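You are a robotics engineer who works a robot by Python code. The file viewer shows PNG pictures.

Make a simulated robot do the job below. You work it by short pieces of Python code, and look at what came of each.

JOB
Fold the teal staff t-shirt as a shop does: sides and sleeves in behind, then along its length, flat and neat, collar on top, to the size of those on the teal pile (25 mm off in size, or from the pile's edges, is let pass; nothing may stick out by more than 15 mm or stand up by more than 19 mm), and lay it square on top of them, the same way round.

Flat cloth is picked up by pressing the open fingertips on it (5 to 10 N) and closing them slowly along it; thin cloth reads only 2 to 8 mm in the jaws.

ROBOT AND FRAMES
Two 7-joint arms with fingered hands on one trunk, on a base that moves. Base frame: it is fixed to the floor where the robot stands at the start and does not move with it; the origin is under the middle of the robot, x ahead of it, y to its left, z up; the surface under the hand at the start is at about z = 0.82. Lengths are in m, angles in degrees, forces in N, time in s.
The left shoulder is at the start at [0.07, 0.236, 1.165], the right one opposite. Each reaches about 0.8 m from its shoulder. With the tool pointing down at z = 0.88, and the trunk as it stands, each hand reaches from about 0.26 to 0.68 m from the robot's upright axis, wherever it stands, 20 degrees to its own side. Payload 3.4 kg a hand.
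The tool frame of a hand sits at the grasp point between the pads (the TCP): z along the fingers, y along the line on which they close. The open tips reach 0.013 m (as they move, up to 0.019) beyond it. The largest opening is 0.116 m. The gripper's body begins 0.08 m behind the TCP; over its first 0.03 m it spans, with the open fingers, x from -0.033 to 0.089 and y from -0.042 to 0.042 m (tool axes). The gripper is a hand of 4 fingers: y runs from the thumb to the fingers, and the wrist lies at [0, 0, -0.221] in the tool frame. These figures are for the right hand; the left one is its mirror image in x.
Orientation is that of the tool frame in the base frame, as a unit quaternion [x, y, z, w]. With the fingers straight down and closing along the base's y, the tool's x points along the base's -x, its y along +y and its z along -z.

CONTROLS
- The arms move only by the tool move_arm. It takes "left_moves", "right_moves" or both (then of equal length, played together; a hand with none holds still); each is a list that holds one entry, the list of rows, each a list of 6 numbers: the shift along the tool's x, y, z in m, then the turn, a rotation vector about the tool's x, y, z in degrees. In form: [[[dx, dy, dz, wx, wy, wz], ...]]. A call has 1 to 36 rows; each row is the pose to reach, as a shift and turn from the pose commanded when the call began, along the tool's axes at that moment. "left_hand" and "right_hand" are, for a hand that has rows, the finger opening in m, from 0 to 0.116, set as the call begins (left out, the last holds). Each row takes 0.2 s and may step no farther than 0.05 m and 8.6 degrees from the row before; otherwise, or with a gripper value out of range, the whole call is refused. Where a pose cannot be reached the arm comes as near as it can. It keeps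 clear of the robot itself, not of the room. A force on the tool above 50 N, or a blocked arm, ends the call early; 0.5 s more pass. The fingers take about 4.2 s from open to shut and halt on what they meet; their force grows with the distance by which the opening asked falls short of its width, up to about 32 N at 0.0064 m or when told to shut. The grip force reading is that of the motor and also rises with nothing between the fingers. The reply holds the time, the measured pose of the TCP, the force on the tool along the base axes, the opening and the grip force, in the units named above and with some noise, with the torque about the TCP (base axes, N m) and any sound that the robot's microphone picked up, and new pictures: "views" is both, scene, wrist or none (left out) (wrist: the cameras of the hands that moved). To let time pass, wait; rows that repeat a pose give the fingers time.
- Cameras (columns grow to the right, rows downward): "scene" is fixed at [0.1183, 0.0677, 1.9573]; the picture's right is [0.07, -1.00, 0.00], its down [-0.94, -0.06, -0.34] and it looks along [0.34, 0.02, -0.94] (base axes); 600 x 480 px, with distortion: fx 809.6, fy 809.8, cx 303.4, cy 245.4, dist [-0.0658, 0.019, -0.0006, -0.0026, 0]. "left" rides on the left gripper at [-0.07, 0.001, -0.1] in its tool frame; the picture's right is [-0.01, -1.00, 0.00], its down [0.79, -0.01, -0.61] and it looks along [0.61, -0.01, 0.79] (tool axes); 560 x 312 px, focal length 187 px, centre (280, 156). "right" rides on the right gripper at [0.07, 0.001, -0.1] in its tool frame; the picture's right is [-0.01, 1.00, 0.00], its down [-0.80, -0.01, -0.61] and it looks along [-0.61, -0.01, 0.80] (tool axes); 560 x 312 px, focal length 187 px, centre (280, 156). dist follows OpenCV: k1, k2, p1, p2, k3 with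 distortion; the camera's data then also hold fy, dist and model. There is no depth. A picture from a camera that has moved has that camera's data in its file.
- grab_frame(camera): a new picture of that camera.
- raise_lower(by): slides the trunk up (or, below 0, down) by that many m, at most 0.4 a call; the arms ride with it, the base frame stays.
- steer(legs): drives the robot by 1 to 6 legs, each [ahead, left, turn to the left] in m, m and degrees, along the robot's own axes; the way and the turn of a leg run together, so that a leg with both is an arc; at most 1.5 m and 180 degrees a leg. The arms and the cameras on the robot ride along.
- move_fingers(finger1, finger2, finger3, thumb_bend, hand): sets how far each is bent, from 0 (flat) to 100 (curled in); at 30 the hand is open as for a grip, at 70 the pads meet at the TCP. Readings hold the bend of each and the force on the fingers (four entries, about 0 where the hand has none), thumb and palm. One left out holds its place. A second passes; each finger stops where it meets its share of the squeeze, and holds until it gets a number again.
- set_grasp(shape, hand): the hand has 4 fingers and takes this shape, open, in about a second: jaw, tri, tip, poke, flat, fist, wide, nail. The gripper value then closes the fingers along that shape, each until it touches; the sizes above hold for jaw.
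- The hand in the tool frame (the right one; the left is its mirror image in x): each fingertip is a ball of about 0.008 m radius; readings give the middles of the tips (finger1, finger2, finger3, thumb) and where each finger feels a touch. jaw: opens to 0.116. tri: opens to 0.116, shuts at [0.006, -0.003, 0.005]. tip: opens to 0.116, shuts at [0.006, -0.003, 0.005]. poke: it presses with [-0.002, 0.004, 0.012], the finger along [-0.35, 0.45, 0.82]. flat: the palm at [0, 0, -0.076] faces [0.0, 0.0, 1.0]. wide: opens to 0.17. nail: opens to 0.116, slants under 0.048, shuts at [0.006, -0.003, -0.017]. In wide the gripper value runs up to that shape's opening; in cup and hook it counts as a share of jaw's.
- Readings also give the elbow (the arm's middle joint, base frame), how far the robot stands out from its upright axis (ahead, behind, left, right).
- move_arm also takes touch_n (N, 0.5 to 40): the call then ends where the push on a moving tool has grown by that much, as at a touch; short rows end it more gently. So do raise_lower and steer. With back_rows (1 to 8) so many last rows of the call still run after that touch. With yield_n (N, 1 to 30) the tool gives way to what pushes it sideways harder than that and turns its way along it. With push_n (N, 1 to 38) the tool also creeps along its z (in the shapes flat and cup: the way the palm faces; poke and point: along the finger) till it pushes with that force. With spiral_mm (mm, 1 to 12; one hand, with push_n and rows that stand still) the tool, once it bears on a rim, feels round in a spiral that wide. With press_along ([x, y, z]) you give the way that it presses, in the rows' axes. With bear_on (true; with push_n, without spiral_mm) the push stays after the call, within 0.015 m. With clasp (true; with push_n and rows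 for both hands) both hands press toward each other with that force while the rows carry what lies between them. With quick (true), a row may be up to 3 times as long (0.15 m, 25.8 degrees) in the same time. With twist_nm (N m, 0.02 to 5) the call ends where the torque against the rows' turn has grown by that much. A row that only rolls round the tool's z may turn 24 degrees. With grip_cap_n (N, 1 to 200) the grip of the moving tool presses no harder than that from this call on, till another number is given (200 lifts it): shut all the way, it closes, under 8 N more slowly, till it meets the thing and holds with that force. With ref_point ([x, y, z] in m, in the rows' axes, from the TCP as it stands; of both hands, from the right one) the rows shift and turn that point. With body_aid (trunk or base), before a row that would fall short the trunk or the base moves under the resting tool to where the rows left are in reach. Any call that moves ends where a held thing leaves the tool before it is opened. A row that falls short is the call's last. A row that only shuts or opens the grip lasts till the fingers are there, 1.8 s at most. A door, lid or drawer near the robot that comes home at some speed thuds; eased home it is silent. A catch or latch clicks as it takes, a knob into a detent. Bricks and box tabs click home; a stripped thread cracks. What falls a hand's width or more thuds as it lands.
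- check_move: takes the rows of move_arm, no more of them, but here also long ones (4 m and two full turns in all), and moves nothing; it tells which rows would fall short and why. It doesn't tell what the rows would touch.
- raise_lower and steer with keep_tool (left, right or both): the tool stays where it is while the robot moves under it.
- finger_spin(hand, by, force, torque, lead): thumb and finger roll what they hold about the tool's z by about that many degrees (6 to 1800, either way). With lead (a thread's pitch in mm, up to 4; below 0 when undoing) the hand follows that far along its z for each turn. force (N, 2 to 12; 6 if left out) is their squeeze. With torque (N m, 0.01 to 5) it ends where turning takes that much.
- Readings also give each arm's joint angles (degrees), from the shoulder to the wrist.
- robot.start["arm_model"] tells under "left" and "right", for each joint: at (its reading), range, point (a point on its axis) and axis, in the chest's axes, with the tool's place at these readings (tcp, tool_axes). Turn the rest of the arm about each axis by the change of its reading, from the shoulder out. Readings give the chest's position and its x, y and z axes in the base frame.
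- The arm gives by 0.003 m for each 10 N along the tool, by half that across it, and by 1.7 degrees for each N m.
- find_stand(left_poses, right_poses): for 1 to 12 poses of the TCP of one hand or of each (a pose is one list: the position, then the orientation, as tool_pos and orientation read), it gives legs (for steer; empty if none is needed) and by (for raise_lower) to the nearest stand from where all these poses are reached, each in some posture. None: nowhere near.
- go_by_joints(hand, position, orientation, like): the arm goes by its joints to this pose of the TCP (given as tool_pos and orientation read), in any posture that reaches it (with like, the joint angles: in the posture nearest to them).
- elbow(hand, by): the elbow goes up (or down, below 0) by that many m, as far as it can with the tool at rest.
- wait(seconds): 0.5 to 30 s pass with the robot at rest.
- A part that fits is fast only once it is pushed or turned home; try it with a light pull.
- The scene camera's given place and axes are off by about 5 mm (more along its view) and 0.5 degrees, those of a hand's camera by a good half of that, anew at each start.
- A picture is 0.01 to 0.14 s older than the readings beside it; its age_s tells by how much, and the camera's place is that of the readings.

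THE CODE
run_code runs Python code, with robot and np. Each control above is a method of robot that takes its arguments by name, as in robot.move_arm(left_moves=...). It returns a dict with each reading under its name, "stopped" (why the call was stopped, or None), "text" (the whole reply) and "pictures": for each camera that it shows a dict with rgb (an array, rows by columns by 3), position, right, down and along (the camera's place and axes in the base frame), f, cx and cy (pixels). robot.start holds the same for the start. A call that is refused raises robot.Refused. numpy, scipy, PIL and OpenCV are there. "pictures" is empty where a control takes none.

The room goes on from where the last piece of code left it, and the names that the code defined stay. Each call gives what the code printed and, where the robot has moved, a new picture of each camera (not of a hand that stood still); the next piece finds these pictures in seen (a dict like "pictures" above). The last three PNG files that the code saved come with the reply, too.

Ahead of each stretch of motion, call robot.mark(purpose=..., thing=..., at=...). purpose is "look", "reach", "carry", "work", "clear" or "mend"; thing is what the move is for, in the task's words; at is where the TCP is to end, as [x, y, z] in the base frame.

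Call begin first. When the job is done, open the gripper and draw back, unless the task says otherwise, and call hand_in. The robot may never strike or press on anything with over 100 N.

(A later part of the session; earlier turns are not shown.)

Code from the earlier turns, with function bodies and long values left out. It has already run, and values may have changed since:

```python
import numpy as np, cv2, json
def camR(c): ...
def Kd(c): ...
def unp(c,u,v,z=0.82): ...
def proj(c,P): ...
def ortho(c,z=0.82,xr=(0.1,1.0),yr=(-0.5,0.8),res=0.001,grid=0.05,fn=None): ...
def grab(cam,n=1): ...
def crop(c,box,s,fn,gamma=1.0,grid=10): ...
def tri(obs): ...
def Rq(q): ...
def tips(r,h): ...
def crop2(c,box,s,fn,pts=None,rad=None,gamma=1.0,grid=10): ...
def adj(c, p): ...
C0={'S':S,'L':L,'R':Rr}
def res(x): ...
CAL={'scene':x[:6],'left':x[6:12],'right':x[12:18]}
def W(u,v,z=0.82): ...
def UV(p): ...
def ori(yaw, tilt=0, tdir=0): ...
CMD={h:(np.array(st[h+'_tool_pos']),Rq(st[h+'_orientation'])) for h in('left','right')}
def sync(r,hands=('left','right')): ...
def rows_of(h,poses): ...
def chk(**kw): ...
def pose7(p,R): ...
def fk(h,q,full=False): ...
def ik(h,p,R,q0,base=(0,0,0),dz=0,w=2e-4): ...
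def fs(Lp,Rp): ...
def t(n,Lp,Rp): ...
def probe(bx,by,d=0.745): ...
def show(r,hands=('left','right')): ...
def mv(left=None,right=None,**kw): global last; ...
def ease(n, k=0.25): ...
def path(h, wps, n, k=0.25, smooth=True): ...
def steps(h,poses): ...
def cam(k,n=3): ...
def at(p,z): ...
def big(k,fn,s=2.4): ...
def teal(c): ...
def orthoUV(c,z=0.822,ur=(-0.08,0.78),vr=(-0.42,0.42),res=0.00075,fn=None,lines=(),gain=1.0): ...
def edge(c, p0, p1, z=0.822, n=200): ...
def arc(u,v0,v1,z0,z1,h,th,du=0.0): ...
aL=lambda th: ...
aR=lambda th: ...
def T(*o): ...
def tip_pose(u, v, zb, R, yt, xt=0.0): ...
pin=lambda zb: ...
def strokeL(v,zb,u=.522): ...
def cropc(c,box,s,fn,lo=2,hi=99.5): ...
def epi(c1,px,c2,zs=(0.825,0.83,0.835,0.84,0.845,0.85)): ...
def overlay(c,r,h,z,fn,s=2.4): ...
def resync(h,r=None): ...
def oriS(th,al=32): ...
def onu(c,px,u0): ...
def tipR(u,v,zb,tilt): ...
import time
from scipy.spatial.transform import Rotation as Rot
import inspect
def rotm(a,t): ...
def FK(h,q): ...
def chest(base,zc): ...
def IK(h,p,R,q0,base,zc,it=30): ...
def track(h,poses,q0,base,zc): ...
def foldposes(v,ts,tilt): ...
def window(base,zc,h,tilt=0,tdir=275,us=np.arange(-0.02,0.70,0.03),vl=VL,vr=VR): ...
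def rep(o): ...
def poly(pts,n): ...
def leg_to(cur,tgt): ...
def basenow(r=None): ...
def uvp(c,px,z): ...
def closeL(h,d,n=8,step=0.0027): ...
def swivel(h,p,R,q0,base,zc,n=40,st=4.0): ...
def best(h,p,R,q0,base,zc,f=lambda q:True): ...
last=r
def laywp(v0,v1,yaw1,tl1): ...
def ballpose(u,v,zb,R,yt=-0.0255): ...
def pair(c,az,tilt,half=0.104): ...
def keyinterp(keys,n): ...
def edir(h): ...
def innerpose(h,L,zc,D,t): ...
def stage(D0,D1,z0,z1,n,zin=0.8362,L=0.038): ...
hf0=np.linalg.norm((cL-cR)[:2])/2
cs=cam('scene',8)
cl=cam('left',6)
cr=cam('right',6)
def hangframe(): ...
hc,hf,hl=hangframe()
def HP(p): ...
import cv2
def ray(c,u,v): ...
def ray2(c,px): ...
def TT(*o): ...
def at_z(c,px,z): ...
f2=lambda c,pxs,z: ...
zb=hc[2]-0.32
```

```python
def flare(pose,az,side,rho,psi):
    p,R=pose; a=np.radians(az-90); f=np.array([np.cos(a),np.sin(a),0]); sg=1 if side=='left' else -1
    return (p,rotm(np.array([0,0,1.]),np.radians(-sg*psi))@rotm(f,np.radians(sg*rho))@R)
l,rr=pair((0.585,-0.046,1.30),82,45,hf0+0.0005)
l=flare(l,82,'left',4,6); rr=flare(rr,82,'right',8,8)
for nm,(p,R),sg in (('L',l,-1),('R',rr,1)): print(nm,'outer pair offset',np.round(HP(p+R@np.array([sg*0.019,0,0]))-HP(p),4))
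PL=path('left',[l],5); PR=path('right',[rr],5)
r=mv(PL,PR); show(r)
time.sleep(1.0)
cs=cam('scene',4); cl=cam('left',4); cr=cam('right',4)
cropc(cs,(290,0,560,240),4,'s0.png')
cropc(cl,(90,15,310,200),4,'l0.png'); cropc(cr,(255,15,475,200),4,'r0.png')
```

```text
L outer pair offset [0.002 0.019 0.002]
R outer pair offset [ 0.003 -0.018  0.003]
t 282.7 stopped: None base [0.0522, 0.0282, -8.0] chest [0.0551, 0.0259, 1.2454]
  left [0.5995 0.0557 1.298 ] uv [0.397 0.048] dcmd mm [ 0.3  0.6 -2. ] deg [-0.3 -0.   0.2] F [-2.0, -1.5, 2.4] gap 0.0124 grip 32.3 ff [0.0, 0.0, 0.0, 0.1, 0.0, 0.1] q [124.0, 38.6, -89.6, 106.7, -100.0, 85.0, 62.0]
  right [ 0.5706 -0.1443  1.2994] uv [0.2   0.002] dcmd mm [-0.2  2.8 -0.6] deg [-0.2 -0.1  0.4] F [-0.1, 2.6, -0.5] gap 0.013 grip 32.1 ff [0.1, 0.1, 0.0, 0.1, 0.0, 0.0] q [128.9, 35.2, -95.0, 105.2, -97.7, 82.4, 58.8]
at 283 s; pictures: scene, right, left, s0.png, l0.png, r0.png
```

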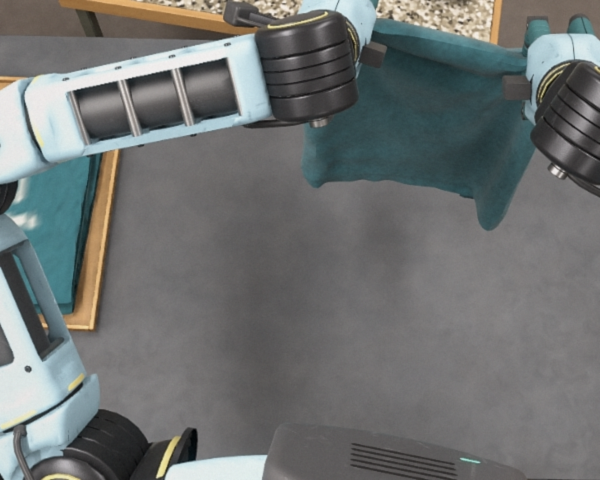

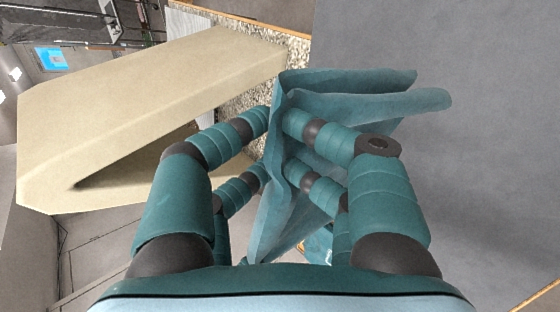

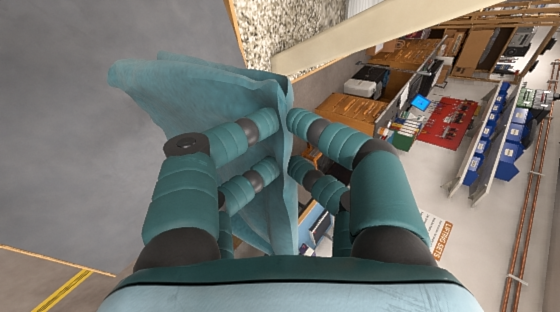

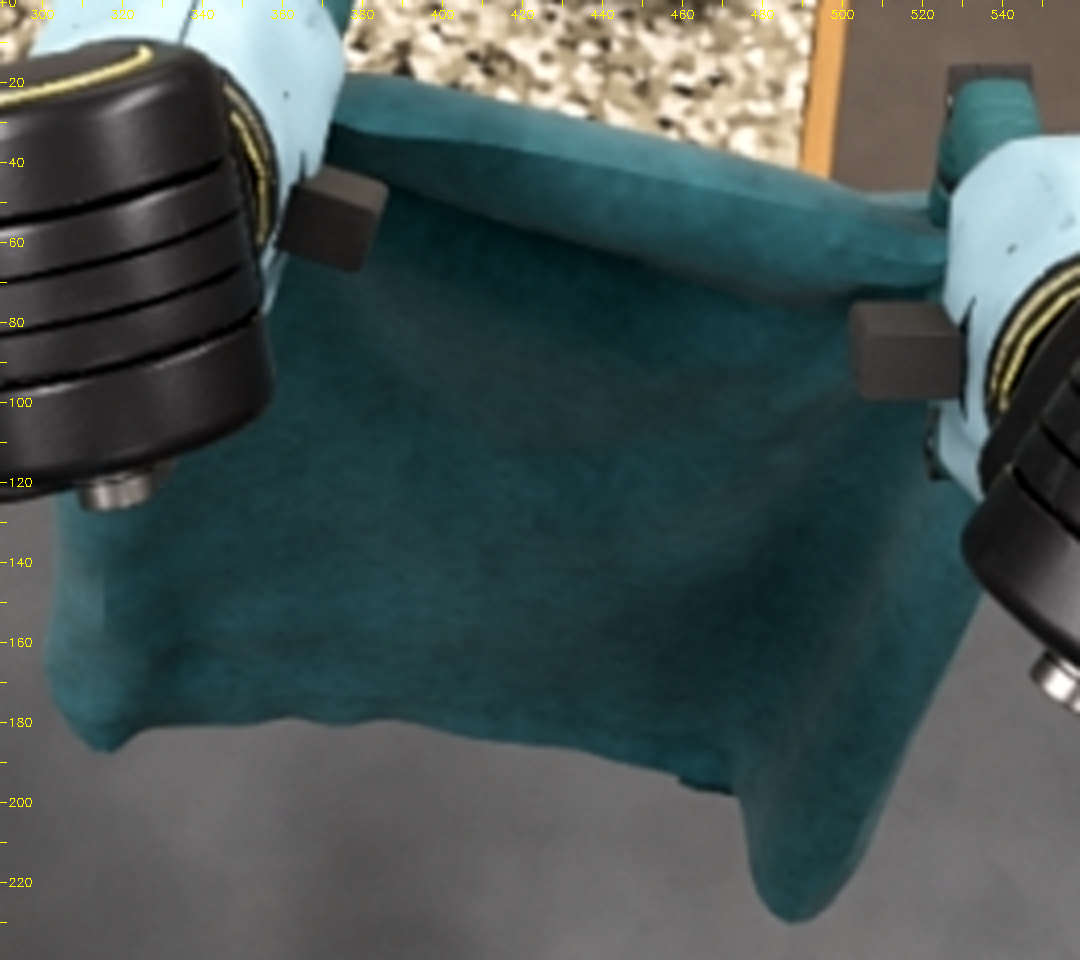

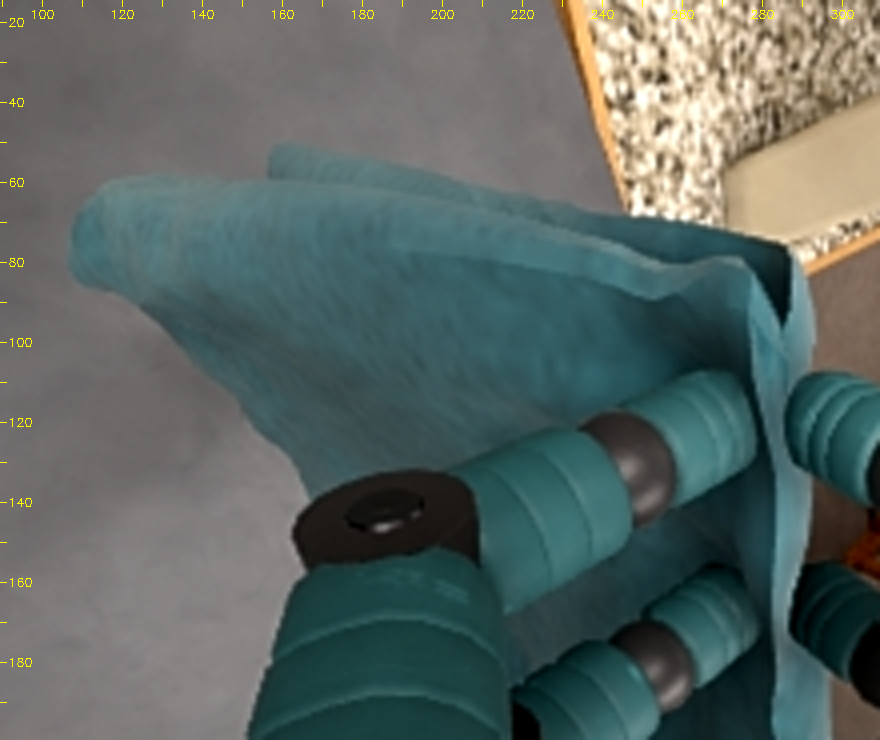

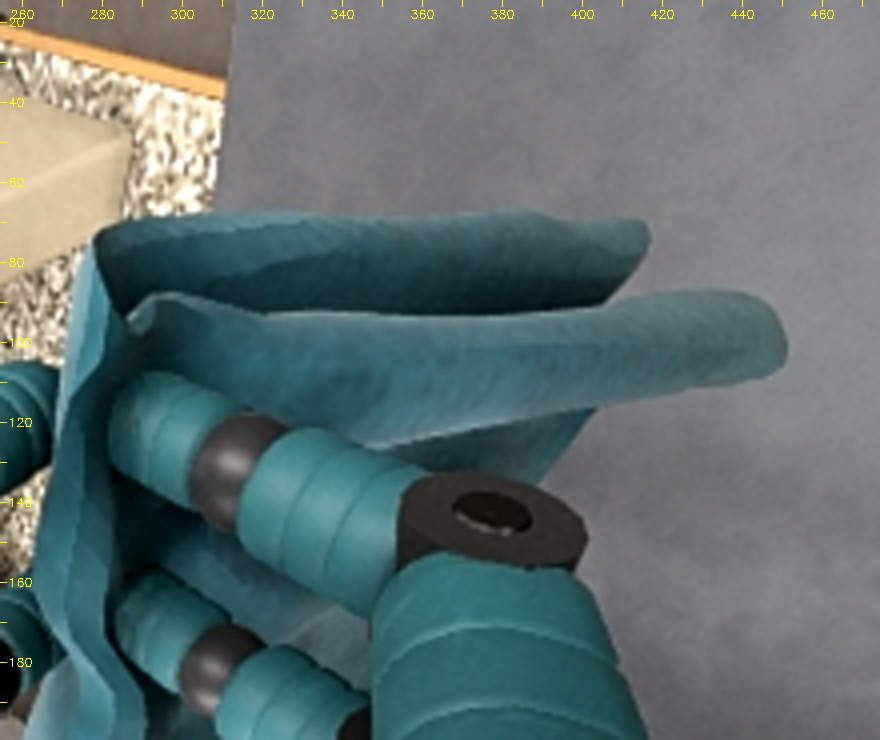

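```python
fr={k:v for k,v in globals().items() if isinstance(v,dict) and 'rgb' in v}
for k,v in fr.items(): print(k,v['rgb'].shape,np.round(v['position'],2),np.round(v['along'],2))
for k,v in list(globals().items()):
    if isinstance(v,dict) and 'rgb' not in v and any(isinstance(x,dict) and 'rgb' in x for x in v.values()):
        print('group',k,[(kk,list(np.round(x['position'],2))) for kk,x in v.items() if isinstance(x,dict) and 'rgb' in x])
import glob; print(sorted(glob.glob('*.png')))
from PIL import Image
ims=[Image.fromarray(np.uint8(robot.start['pictures'][k]['rgb'])).resize((1120,624),Image.BICUBIC) for k in ('left','right')]
im=Image.new('RGB',(1120,1248)); im.paste(ims[0],(0,0)); im.paste(ims[1],(0,624)); im.save('st.png')
```

```text
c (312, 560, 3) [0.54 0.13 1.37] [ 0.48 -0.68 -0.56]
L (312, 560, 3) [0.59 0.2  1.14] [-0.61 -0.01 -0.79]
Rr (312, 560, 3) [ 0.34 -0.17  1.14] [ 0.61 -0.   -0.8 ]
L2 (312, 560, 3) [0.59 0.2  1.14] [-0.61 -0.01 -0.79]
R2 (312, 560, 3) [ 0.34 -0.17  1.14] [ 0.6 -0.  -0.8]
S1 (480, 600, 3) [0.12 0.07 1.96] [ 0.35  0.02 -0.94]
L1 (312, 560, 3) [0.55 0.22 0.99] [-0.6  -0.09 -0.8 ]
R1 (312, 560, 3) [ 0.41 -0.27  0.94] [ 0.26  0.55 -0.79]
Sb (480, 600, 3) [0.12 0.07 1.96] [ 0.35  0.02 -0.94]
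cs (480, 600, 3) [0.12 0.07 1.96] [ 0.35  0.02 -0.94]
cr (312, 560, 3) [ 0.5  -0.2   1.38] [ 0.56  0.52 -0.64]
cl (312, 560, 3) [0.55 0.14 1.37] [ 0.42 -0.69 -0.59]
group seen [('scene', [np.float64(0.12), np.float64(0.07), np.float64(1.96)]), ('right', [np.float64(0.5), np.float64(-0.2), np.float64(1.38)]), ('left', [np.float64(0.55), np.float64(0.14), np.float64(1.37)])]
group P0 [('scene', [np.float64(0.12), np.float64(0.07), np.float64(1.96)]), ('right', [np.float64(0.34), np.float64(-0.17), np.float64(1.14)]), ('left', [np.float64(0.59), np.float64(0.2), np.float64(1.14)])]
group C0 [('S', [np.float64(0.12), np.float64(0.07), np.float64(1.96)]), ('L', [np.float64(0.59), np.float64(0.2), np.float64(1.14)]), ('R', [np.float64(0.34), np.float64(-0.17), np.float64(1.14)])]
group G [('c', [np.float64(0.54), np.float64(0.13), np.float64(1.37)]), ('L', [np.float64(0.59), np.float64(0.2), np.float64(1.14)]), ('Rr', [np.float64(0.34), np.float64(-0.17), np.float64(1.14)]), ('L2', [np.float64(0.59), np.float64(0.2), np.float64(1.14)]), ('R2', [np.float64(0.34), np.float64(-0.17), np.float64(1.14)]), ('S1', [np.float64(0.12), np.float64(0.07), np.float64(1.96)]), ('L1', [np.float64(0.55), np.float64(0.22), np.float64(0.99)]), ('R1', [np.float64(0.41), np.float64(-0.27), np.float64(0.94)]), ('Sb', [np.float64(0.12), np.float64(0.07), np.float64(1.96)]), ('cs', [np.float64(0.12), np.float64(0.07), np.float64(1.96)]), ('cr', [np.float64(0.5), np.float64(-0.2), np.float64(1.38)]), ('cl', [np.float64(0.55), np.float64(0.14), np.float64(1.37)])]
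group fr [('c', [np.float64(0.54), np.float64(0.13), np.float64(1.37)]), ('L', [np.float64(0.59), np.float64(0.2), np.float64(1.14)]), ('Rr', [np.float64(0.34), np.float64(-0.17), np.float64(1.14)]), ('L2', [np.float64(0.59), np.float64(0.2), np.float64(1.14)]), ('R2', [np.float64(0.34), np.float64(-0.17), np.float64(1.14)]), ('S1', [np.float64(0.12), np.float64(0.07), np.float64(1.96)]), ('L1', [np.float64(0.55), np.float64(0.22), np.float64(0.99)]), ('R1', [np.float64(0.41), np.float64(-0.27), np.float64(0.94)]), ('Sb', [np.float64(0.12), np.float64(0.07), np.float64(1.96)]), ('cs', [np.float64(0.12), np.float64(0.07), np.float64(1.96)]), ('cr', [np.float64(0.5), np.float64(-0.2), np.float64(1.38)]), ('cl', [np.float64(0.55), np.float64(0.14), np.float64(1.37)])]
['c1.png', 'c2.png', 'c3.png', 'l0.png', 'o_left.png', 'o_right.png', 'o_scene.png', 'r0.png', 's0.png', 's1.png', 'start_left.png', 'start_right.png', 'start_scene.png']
at 283 s; pictures: st.png
```

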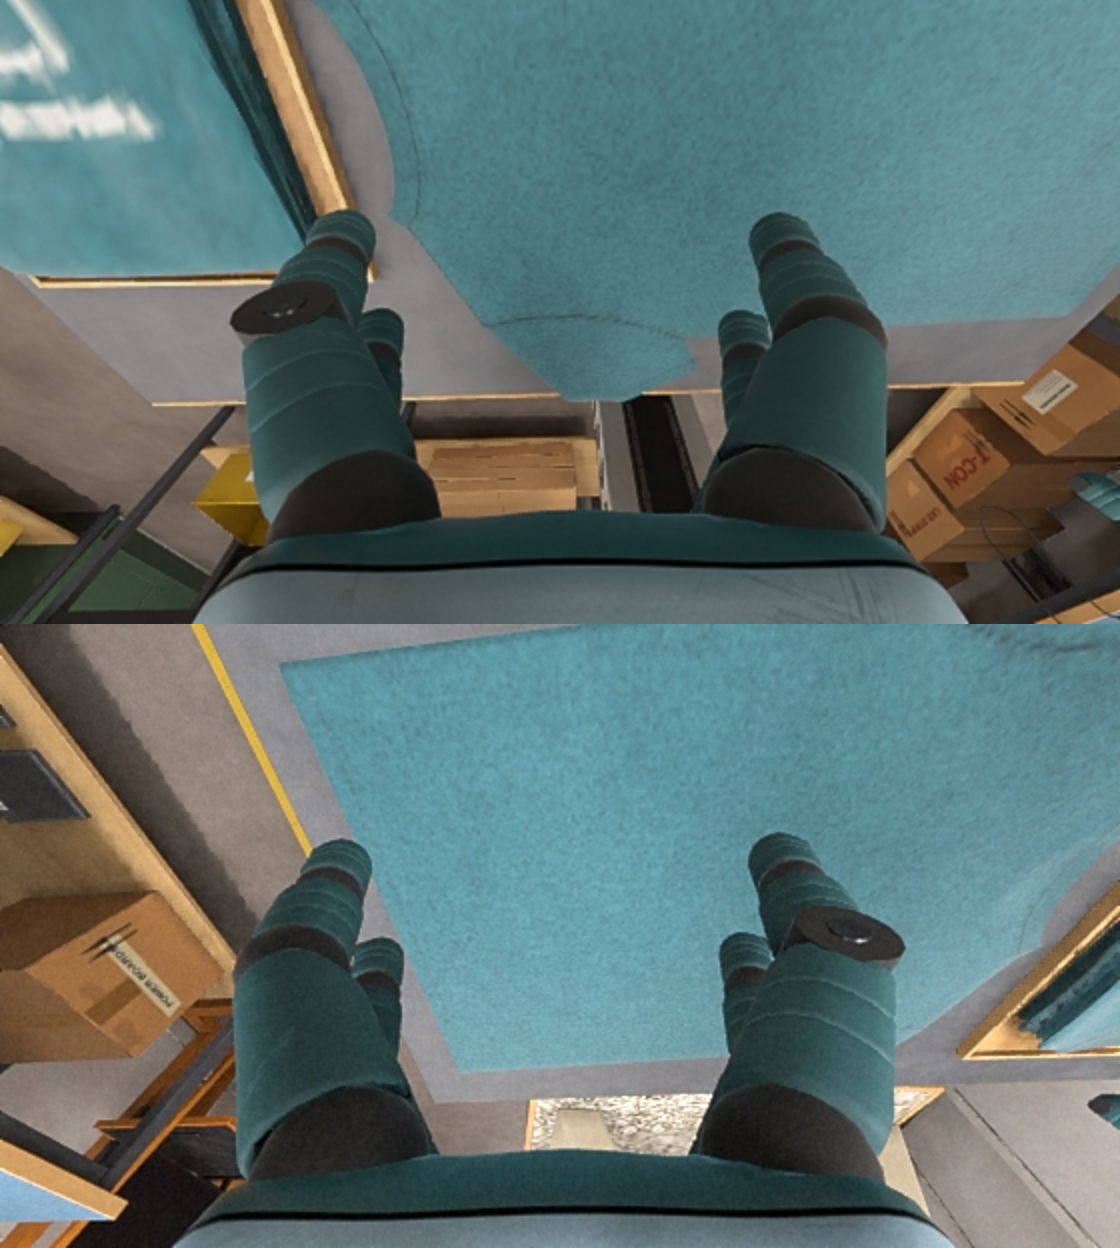

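```python
HALF=hf0+0.0005
def carry(x,z,tilt,yc=None,az=92.3,w=1.0):
    y=(0.55+(x-0.4125)*np.tan(np.radians(az-90))) if yc is None else yc
    l,rr=pair((x,y,z),az,tilt,HALF)
    return flare(l,az,'left',4*w,6*w),flare(rr,az,'right',8*w,8*w)
def pq(p): return list(map(float,p[0]))+list(map(float,Rot.from_matrix(p[1]).as_quat()))
b=basenow()
for X in (0.74,0.76,0.78,0.80):
    ps=[carry(X,1.17,85),carry(0.60,1.03,68),carry(0.43,0.885,50)]
    o=robot.find_stand(left_poses=[pq(p[0]) for p in ps],right_poses=[pq(p[1]) for p in ps])
    print(X,o['text'][:400] if o else o)
print(b)
```

```text
0.74 legs: None
by: None
0.76 legs: None
by: None
0.78 legs: None
by: None
0.8 legs: None
by: None
(0.0522, 0.0282, -8.0)
at 283 s; pictures: scene
```

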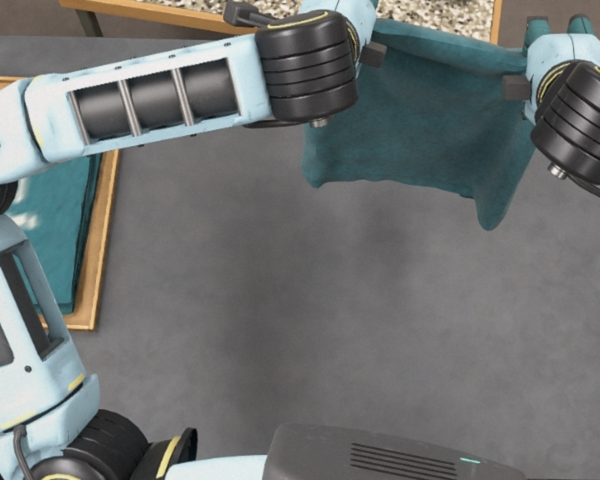

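```python
def stand_of(o,b):
    if not o or o.get('legs') is None: return None
    x,y,t=b
    for a,l,d in o['legs']:
        th=np.radians(d); V=np.eye(2) if abs(th)<1e-6 else np.array([[np.sin(th),-(1-np.cos(th))],[1-np.cos(th),np.sin(th)]])/th
        v=V@np.array([a,l]); c_,s_=np.cos(np.radians(t)),np.sin(np.radians(t)); x+=c_*v[0]-s_*v[1]; y+=s_*v[0]+c_*v[1]; t+=d
    return round(x,3),round(y,3),round(t,1),o['by'],o['legs']
for X,z,tl in ((0.43,0.885,50),(0.60,1.03,68),(0.66,1.17,85),(0.70,1.17,85),(0.74,1.17,85),(0.78,1.17,85)):
    p=carry(X,z,tl); o=robot.find_stand(left_poses=[pq(p[0])],right_poses=[pq(p[1])]); print(X,stand_of(o,b))
def rel(pose,C,dz):
    Ra=rotm(np.array([0,0,1.]),np.radians(b[2]-C[2])); p,R=pose
    return (Ra@(p-np.array([C[0],C[1],0]))+np.array([b[0],b[1],dz]),Ra@R)
import io,contextlib
for X in (0.74,0.76,0.78,0.79):
    for dz in (0.13,):
        p=carry(X,1.17,86); C=(-0.072,0.53,2.3)
        with contextlib.redirect_stdout(io.StringIO()): c_=chk(left=[rel(p[0],C,dz)],right=[rel(p[1],C,dz)])
        print(X,dz,c_['text'].split('left fingertips')[0][:600])
```

```text
0.43 (np.float64(-0.118), np.float64(0.431), -8.0, -0.1, [[-0.225, 0.375, 0.0]])
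0.6 (np.float64(-0.108), np.float64(0.505), 7.0, -0.1, [[-0.225, 0.45, 0.0], [0.0, 0.0, 15.0]])
0.66 (np.float64(-0.087), np.float64(0.654), -8.0, 0.0, [[-0.225, 0.6, 0.0]])
0.7 (np.float64(-0.087), np.float64(0.654), -8.0, 0.0, [[-0.225, 0.6, 0.0]])
0.74 (np.float64(0.421), np.float64(1.037), -68.0, 0.0, [[0.225, 1.05, 0.0], [0.0, 0.0, -60.0]])
0.78 (np.float64(0.347), np.float64(1.047), -38.0, 0.0, [[0.15, 1.05, 0.0], [0.0, 0.0, -30.0]])
0.74 0.13 every row is in reach

0.76 0.13 every row is in reach

0.78 0.13 every row is in reach

0.79 0.13 left hand would fall short: row 1 (row 1: the arm is stretched; short by 0.005 m and 1.0 degrees; the last pose is in reach with the trunk moved by 0.05 m; with body_aid the robot looks for a place from which the rows are in reach)
right hand would fall short: row 1 (row 1: the arm is stretched; short by 0.009 m and 1.0 degrees; no clear posture reaches the last pose from here; it does with the base 0.1 m ahead and 0.0 to the left; with body_aid the robot looks for a place from which the rows are in reach)
at 283 s; pictures: scene
```

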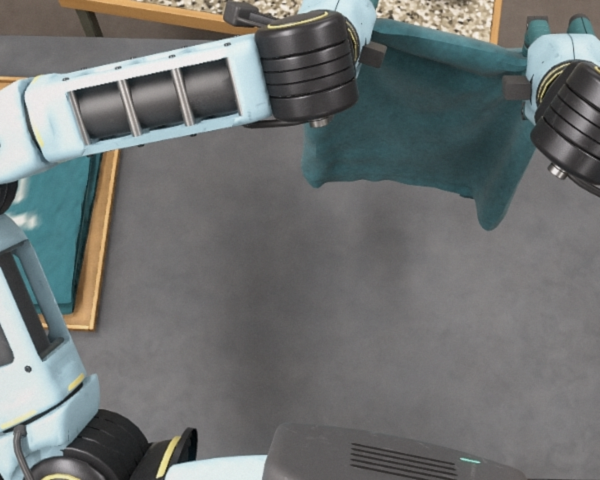

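```python
m1=(-0.083,0.16,-3.5); m2=(-0.078,0.53,2.3)
legs=[leg_to(basenow(),m1),leg_to(m1,m2)]; print(legs)
CMD_before={h:(CMD[h][0].copy(),CMD[h][1].copy()) for h in CMD}; b0=basenow()
robot.mark(purpose='carry',thing='folded teal t-shirt to the teal pile',at=[0.46,0.45,1.30])
r=robot.steer(legs=legs); last=r
b1=basenow(); Ra=rotm(np.array([0,0,1.]),np.radians(b1[2]-b0[2]))
for h in CMD: CMD[h]=(Ra@(CMD_before[h][0]-[b0[0],b0[1],0])+[b1[0],b1[1],0],Ra@CMD_before[h][1])
show(r)
time.sleep(1.0)
cs=cam('scene',3); cl=cam('left',6); cr=cam('right',6)
big('left','l0.png'); big('right','r0.png')
```

```text
[[-0.14776250531894322, 0.11762165367351136, 4.5], [0.001125646281795095, 0.3701901121842391, 5.8]]
t 287.3 stopped: None base [-0.0761, 0.5297, 2.3] chest [-0.0725, 0.5282, 1.2453]
  left [0.457  0.6574 1.2981] uv [ 1.008 -0.042] dcmd mm [-0.3  3.5 -1.9] deg [-0.2 -0.1  0.3] F [-1.4, -2.1, 2.3] gap 0.0124 grip 32.5 ff [0.0, 0.0, 0.1, 0.1, 0.1, 0.0] q [124.0, 38.7, -89.6, 106.8, -99.9, 85.0, 61.9]
  right [0.4657 0.4552 1.299 ] uv [ 0.806 -0.051] dcmd mm [ 0.2  5.2 -1. ] deg [ 0.1 -0.1  0.6] F [-0.4, 3.0, -0.4] gap 0.013 grip 32.0 ff [0.0, 0.0, 0.1, 0.0, 0.0, 0.0] q [128.9, 35.1, -95.1, 105.2, -97.7, 82.4, 58.9]
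at 290 s; pictures: scene, right, left, l0.png, r0.png
```

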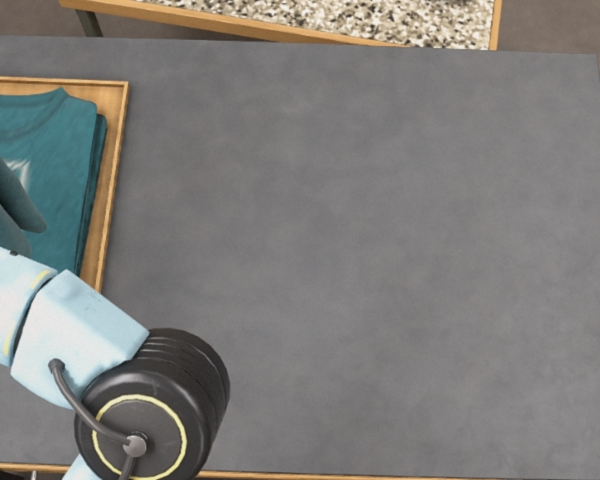

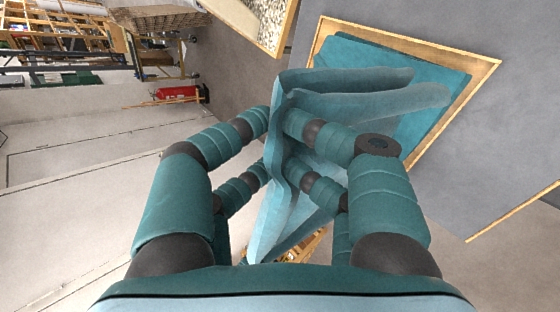

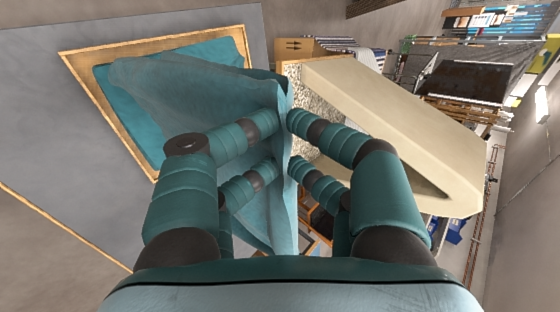

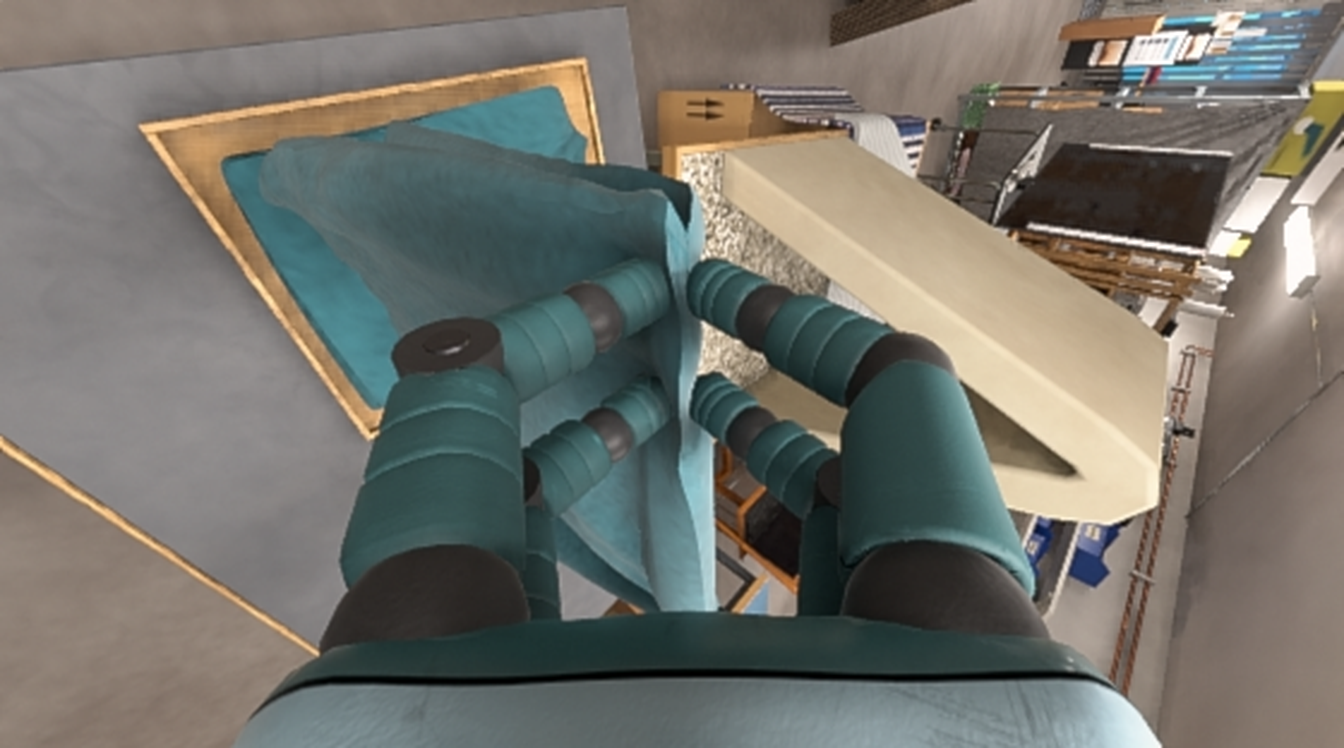

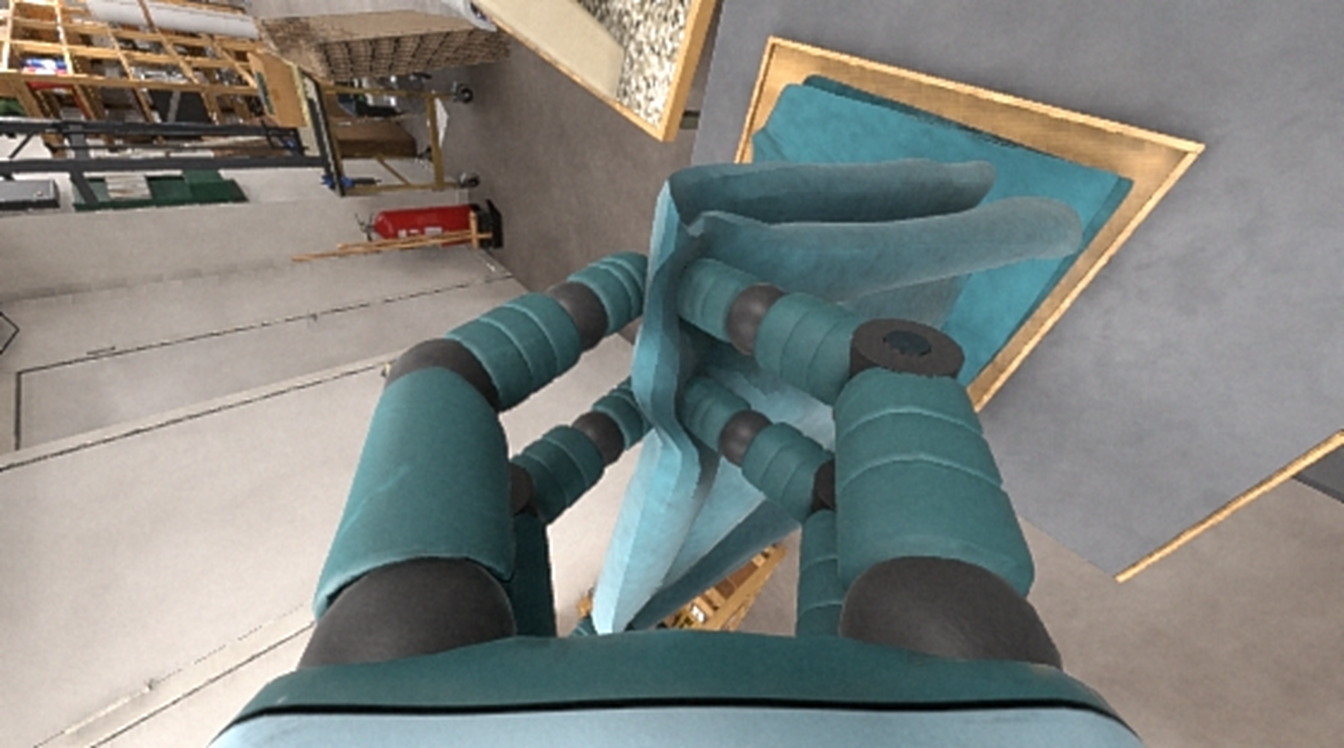

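```python
from PIL import ImageDraw
def plan(c,z,fn=None,xr=(0.34,0.84),yr=(0.35,0.76),res_=0.0005,gain=1.0,lines=()):
    xs=np.arange(xr[1],xr[0],-res_); ys=np.arange(yr[1],yr[0],-res_); Xg,Yg=np.meshgrid(xs,ys,indexing='ij')
    Pw=np.stack([Xg.ravel(),Yg.ravel(),np.full(Xg.size,z)],1); q=np.array(proj(c,Pw),np.float32).reshape(Xg.shape+(2,))
    front=((Pw-np.array(c['position']))@np.array(c['along'])).reshape(Xg.shape)>0.01; q[~front]=-10
    im=cv2.remap(np.float32(c['rgb']),q[...,0],q[...,1],cv2.INTER_CUBIC); im=Image.fromarray(np.uint8(np.clip(im*gain,0,255))); d=ImageDraw.Draw(im,'RGBA')
    for x_ in np.arange(0.35,0.85,0.05):
        d.line([(0,(xr[1]-x_)/res_),(im.width,(xr[1]-x_)/res_)],fill=(255,255,0,70)); d.text((2,(xr[1]-x_)/res_),f'{x_:.2f}',fill='white')
    for y_ in np.arange(0.35,0.8,0.05):
        d.line([((yr[1]-y_)/res_,0),((yr[1]-y_)/res_,im.height)],fill=(255,255,0,70)); d.text(((yr[1]-y_)/res_+2,2),f'{y_:.2f}',fill='white')
    for L_ in lines: d.line([((yr[1]-y_)/res_,(xr[1]-x_)/res_) for x_,y_ in L_],fill=(255,60,60,220))
    if fn: im.save(fn)
    return im
PILE_L,PILE_R=cl,cr
plan(cl,0.855,'l0.png'); plan(cr,0.855,'r0.png'); plan(C0['S'],0.855,'s0.png')
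for o in (((cl,(140/2.4,126/2.4)),(cr,(976/2.4,412/2.4))),((cl,(372/2.4,438/2.4)),(cr,(1203/2.4,147/2.4))),((cs,(128,81)),(cr,(769/2.4,38/2.4)))): print(TT(*o))
```

```text
(array([0.37765345, 0.70070654, 0.73117661]), np.float64(0.0003330821418868555))
(array([0.3912186 , 0.37706314, 0.83642153]), np.float64(0.0006150921078794611))
(array([0.7989867 , 0.38913298, 0.83097357]), np.float64(0.0024848991624131416))
at 290 s; pictures: l0.png, r0.png, s0.png
```

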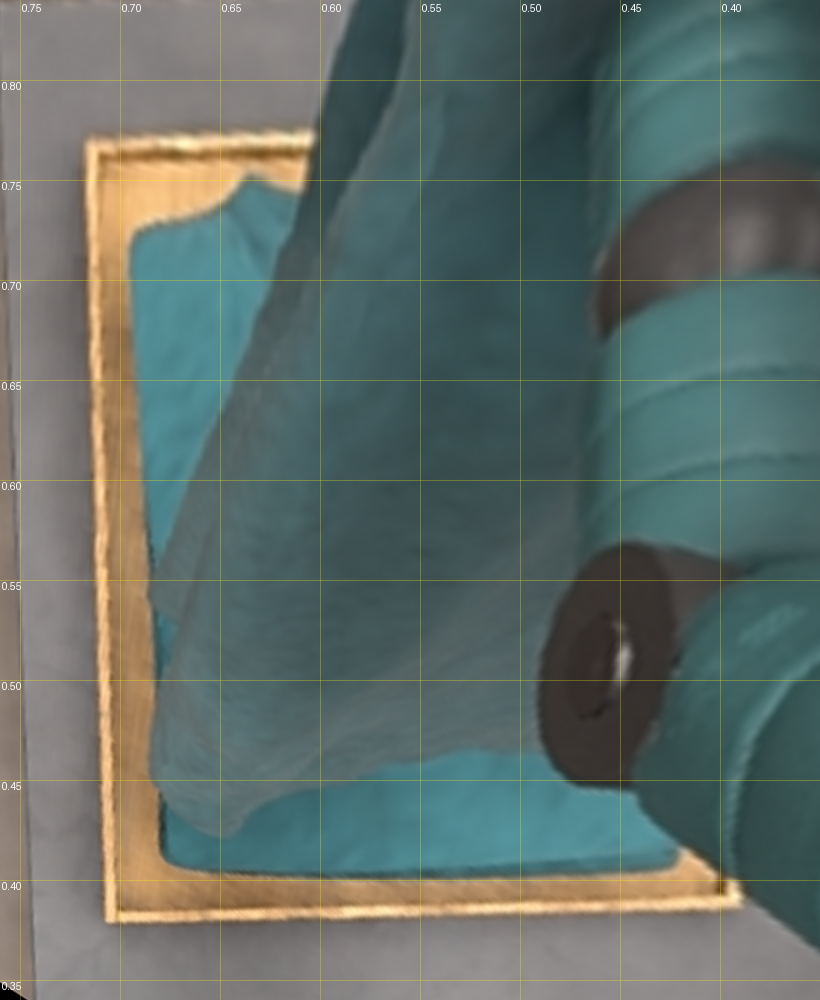

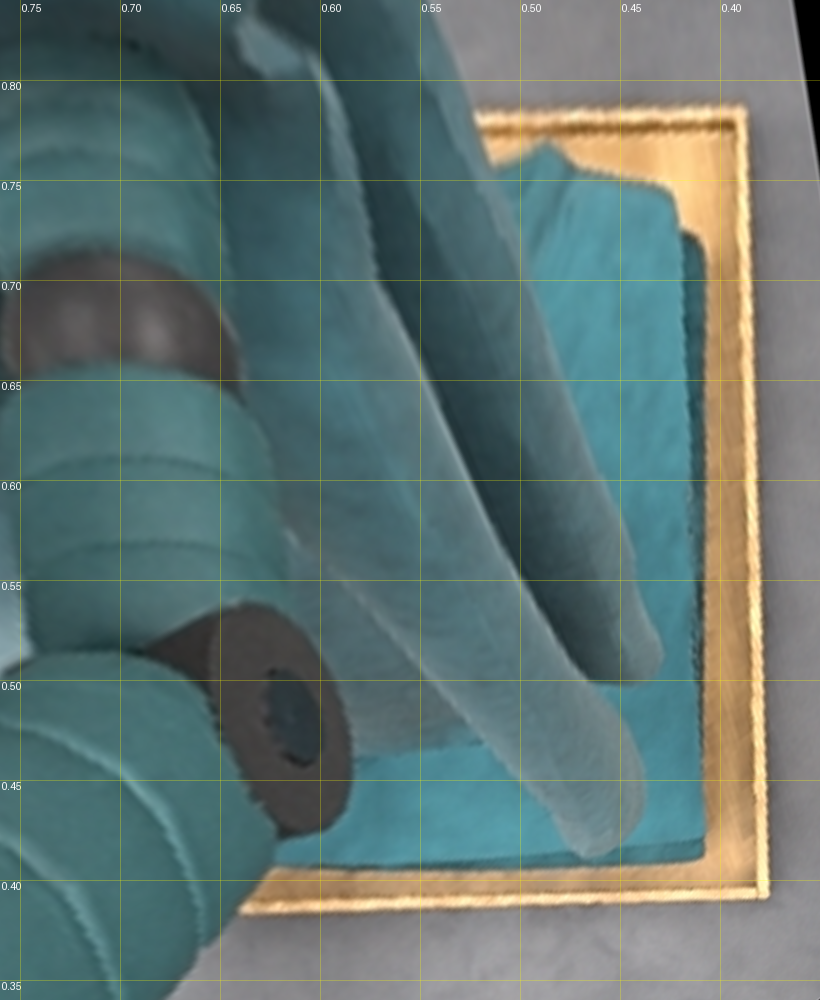

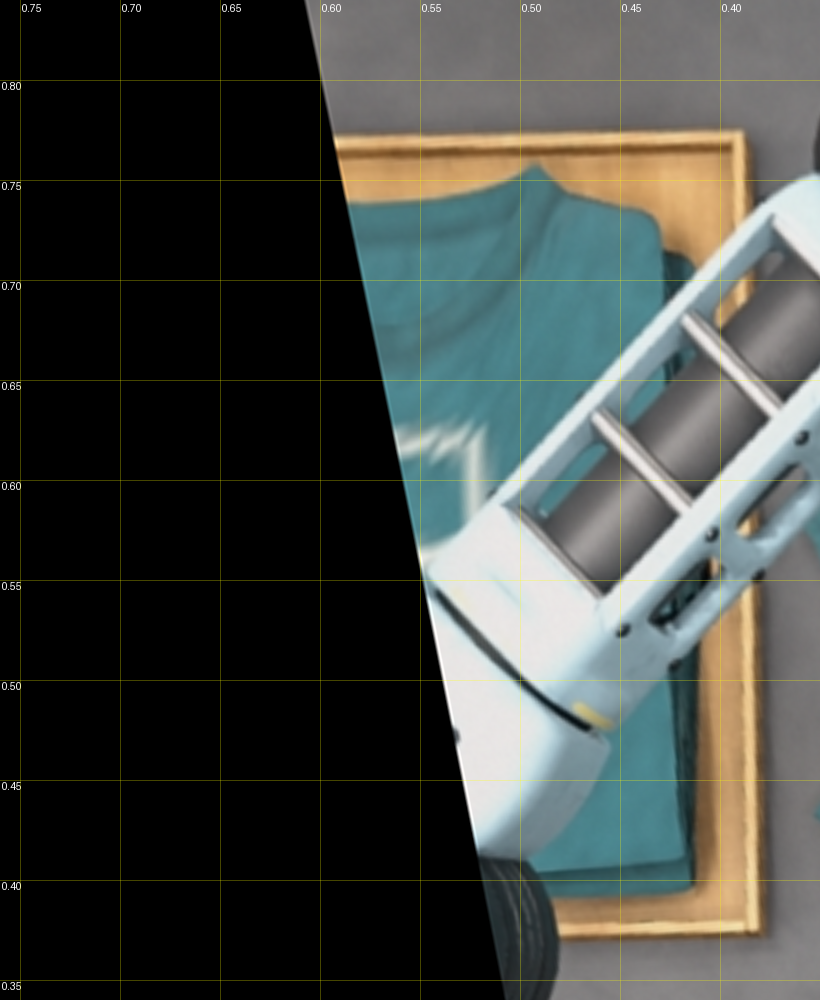

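```python
hc,hf,hl=hangframe(); cs=cam('scene',8)
cropc(cs,(0,60,150,300),4,'s0.png')
cropc(cr,(295,5,515,185),5,'r0.png'); cropc(cl,(45,15,265,195),5,'l0.png')
print(CAL)
g=robot.grab_frame(camera='scene'); gp=g['pictures']['scene'] if 'pictures' in g else g
print({k:gp[k] for k in gp if k!='rgb'}); print({k:cs[k] for k in cs if k!='rgb'})
```

```text
{'scene': array([-0.00430151, -0.00756491,  0.00800772,  0.00042766, -0.00213464,
       -0.00151423]), 'left': array([ 3.58813034e-04, -3.64257856e-03,  7.37817574e-04,  1.77355528e-03,
        2.24551828e-04,  3.40969131e-05]), 'right': array([-1.89423906e-03, -1.97502879e-03, -3.06871880e-04,  2.74405037e-04,
       -4.01362764e-05,  4.80449403e-04])}
{'position': array([0.1183, 0.0677, 1.9573]), 'right': array([ 0.0671, -0.9977,  0.    ]), 'down': array([-0.9374, -0.0631, -0.3424]), 'along': array([ 0.3417,  0.023 , -0.9395]), 'f': 809.6, 'cx': 303.4, 'cy': 245.4, 'fy': 809.8, 'dist': array([-0.0658,  0.019 , -0.0006, -0.0026,  0.    ]), 'model': 'radial', 'age_s': 0.055}
{'position': array([0.11981239, 0.06737313, 1.95945367]), 'right': array([ 0.0720288 , -0.99735381,  0.00986064]), 'down': array([-0.93538115, -0.07097838, -0.34644506]), 'along': array([ 0.34622819,  0.01573056, -0.93801844]), 'f': 809.6, 'cx': 303.4, 'cy': 245.4, 'fy': 809.8, 'dist': array([-0.0658,  0.019 , -0.0006, -0.0026,  0.    ]), 'model': 'radial', 'age_s': 0.055}
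at 290 s; pictures: s0.png, r0.png, l0.png
```

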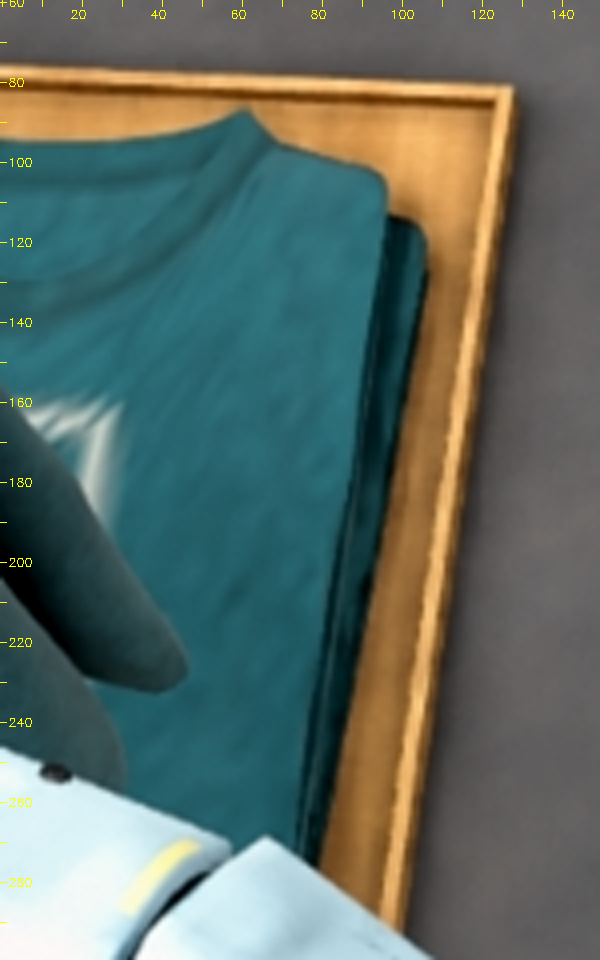

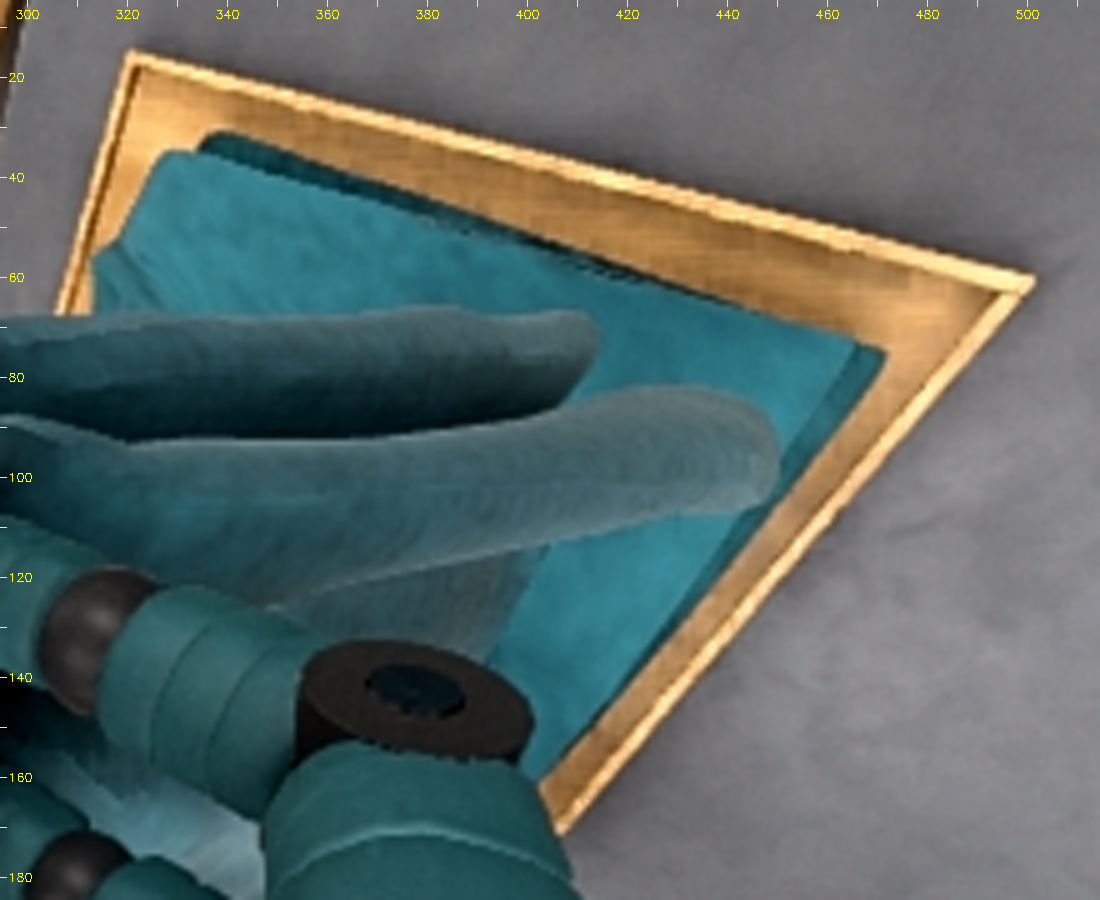

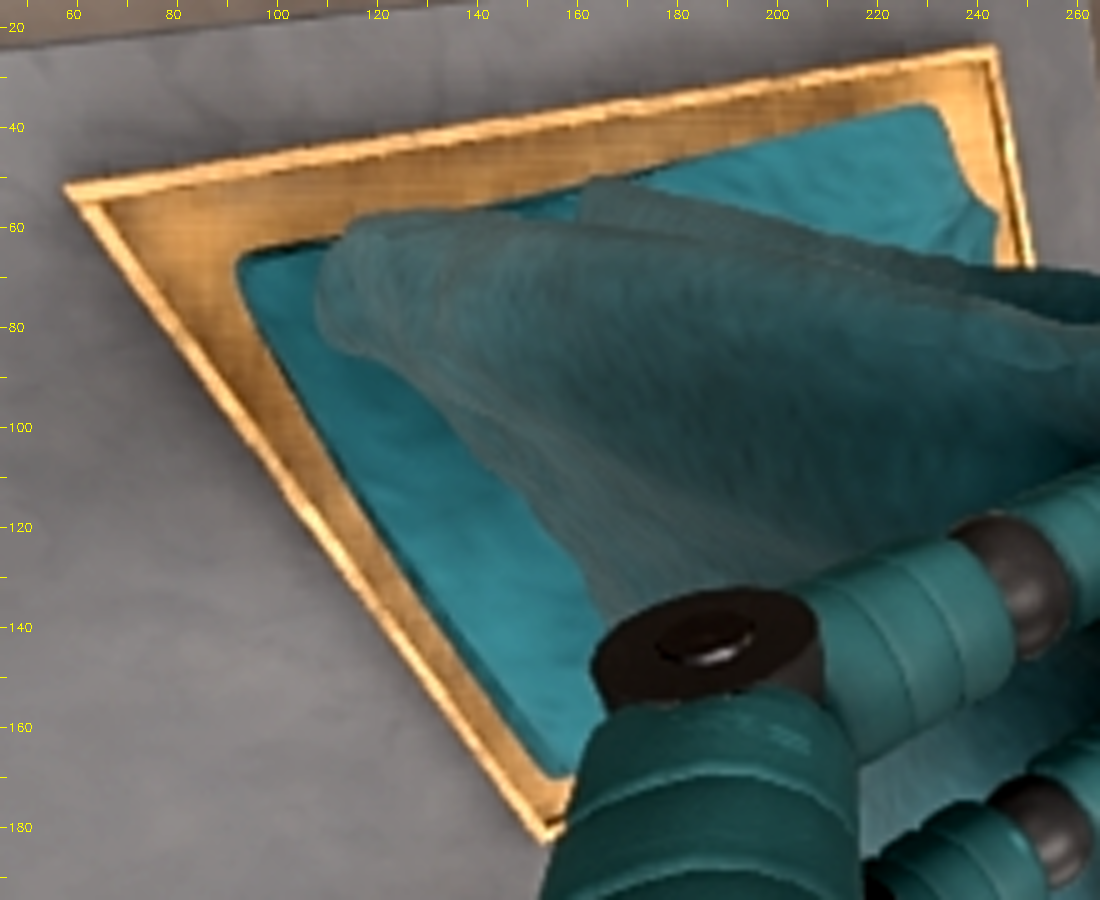

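```python
for nm,o in (('tip',((cs,(61.5,87)),(cr,(313,56.5)))),('neck',((cs,(68.5,95)),(cr,(318.5,52.5)))),('shoulder',((cs,(94.5,103.5)),(cr,(328,35.5)))),('lower shoulder',((cs,(104.5,116.5)),(cr,(336.5,31.5)))),('near right',((cl,(158,169.5)),(cr,(465,72.5)))),('near right low',((cl,(155,170)),(cr,(472,75)))),('hang shoulder',((cs,(46.5,227)),(cr,(412.5,69))))):
    p,e=TT(*o); print(nm,np.round(p,4),round(e,4))
print(HP(p))
for z in (0.855,0.862):
    print(z,'left edge',[np.round(at_z(cl,px,z)[:2],4).tolist() for px in ((96,66.5),(108,64),(150,55),(180,47.5),(225,36),(232,37),(243.5,57))])
    print(z,'near edge L',[np.round(at_z(cl,px,z)[:2],4).tolist() for px in ((92.5,69),(110,100),(135,136),(156,166))])
    print(z,'right edge',[np.round(at_z(cr,px,z)[:2],4).tolist() for px in ((465,72.5),(430,62),(380,48),(335,35.5),(328,35.5),(313,56.5))])
    print(z,'near edge R',[np.round(at_z(cr,px,z)[:2],4).tolist() for px in ((465,73),(452,92),(436,113),(418,140))])
```

```text
tip [0.766  0.4856 0.8547] 0.0023
neck [0.7501 0.4703 0.8579] 0.0017
shoulder [0.7335 0.4244 0.8652] 0.0012
lower shoulder [0.7229 0.4111 0.8468] 0.002
near right [0.4196 0.4087 0.8332] 0.0047
near right low [0.4101 0.4091 0.8293] 0.0019
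hang shoulder [0.4844 0.4211 0.9734] 0.0006
[ 0.017 -0.136 -0.325]
0.855 left edge [[0.416, 0.6773], [0.4353, 0.678], [0.5124, 0.6811], [0.5794, 0.6859], [0.7036, 0.6953], [0.7245, 0.6907], [0.7507, 0.6375]]
0.855 near edge L [[0.4091, 0.6743], [0.4062, 0.6158], [0.4099, 0.5283], [0.4142, 0.4337]]
0.855 right edge [[0.4236, 0.4079], [0.4859, 0.4096], [0.5942, 0.4145], [0.7205, 0.4203], [0.7414, 0.4255], [0.7683, 0.4867]]
0.855 near edge R [[0.423, 0.4086], [0.4196, 0.4444], [0.4177, 0.4903], [0.4106, 0.5577]]
0.862 left edge [[0.4157, 0.678], [0.4347, 0.6786], [0.5107, 0.6818], [0.5768, 0.6865], [0.6994, 0.6957], [0.72, 0.6913], [0.7458, 0.6388]]
0.862 near edge L [[0.4089, 0.6751], [0.406, 0.6174], [0.4096, 0.531], [0.4139, 0.4377]]
0.862 right edge [[0.4234, 0.4076], [0.4848, 0.4093], [0.5917, 0.4141], [0.7163, 0.4199], [0.7369, 0.425], [0.7635, 0.4854]]
0.862 near edge R [[0.4228, 0.4083], [0.4194, 0.4436], [0.4175, 0.4889], [0.4106, 0.5554]]
at 290 s; pictures: none, as the robot has not moved
```

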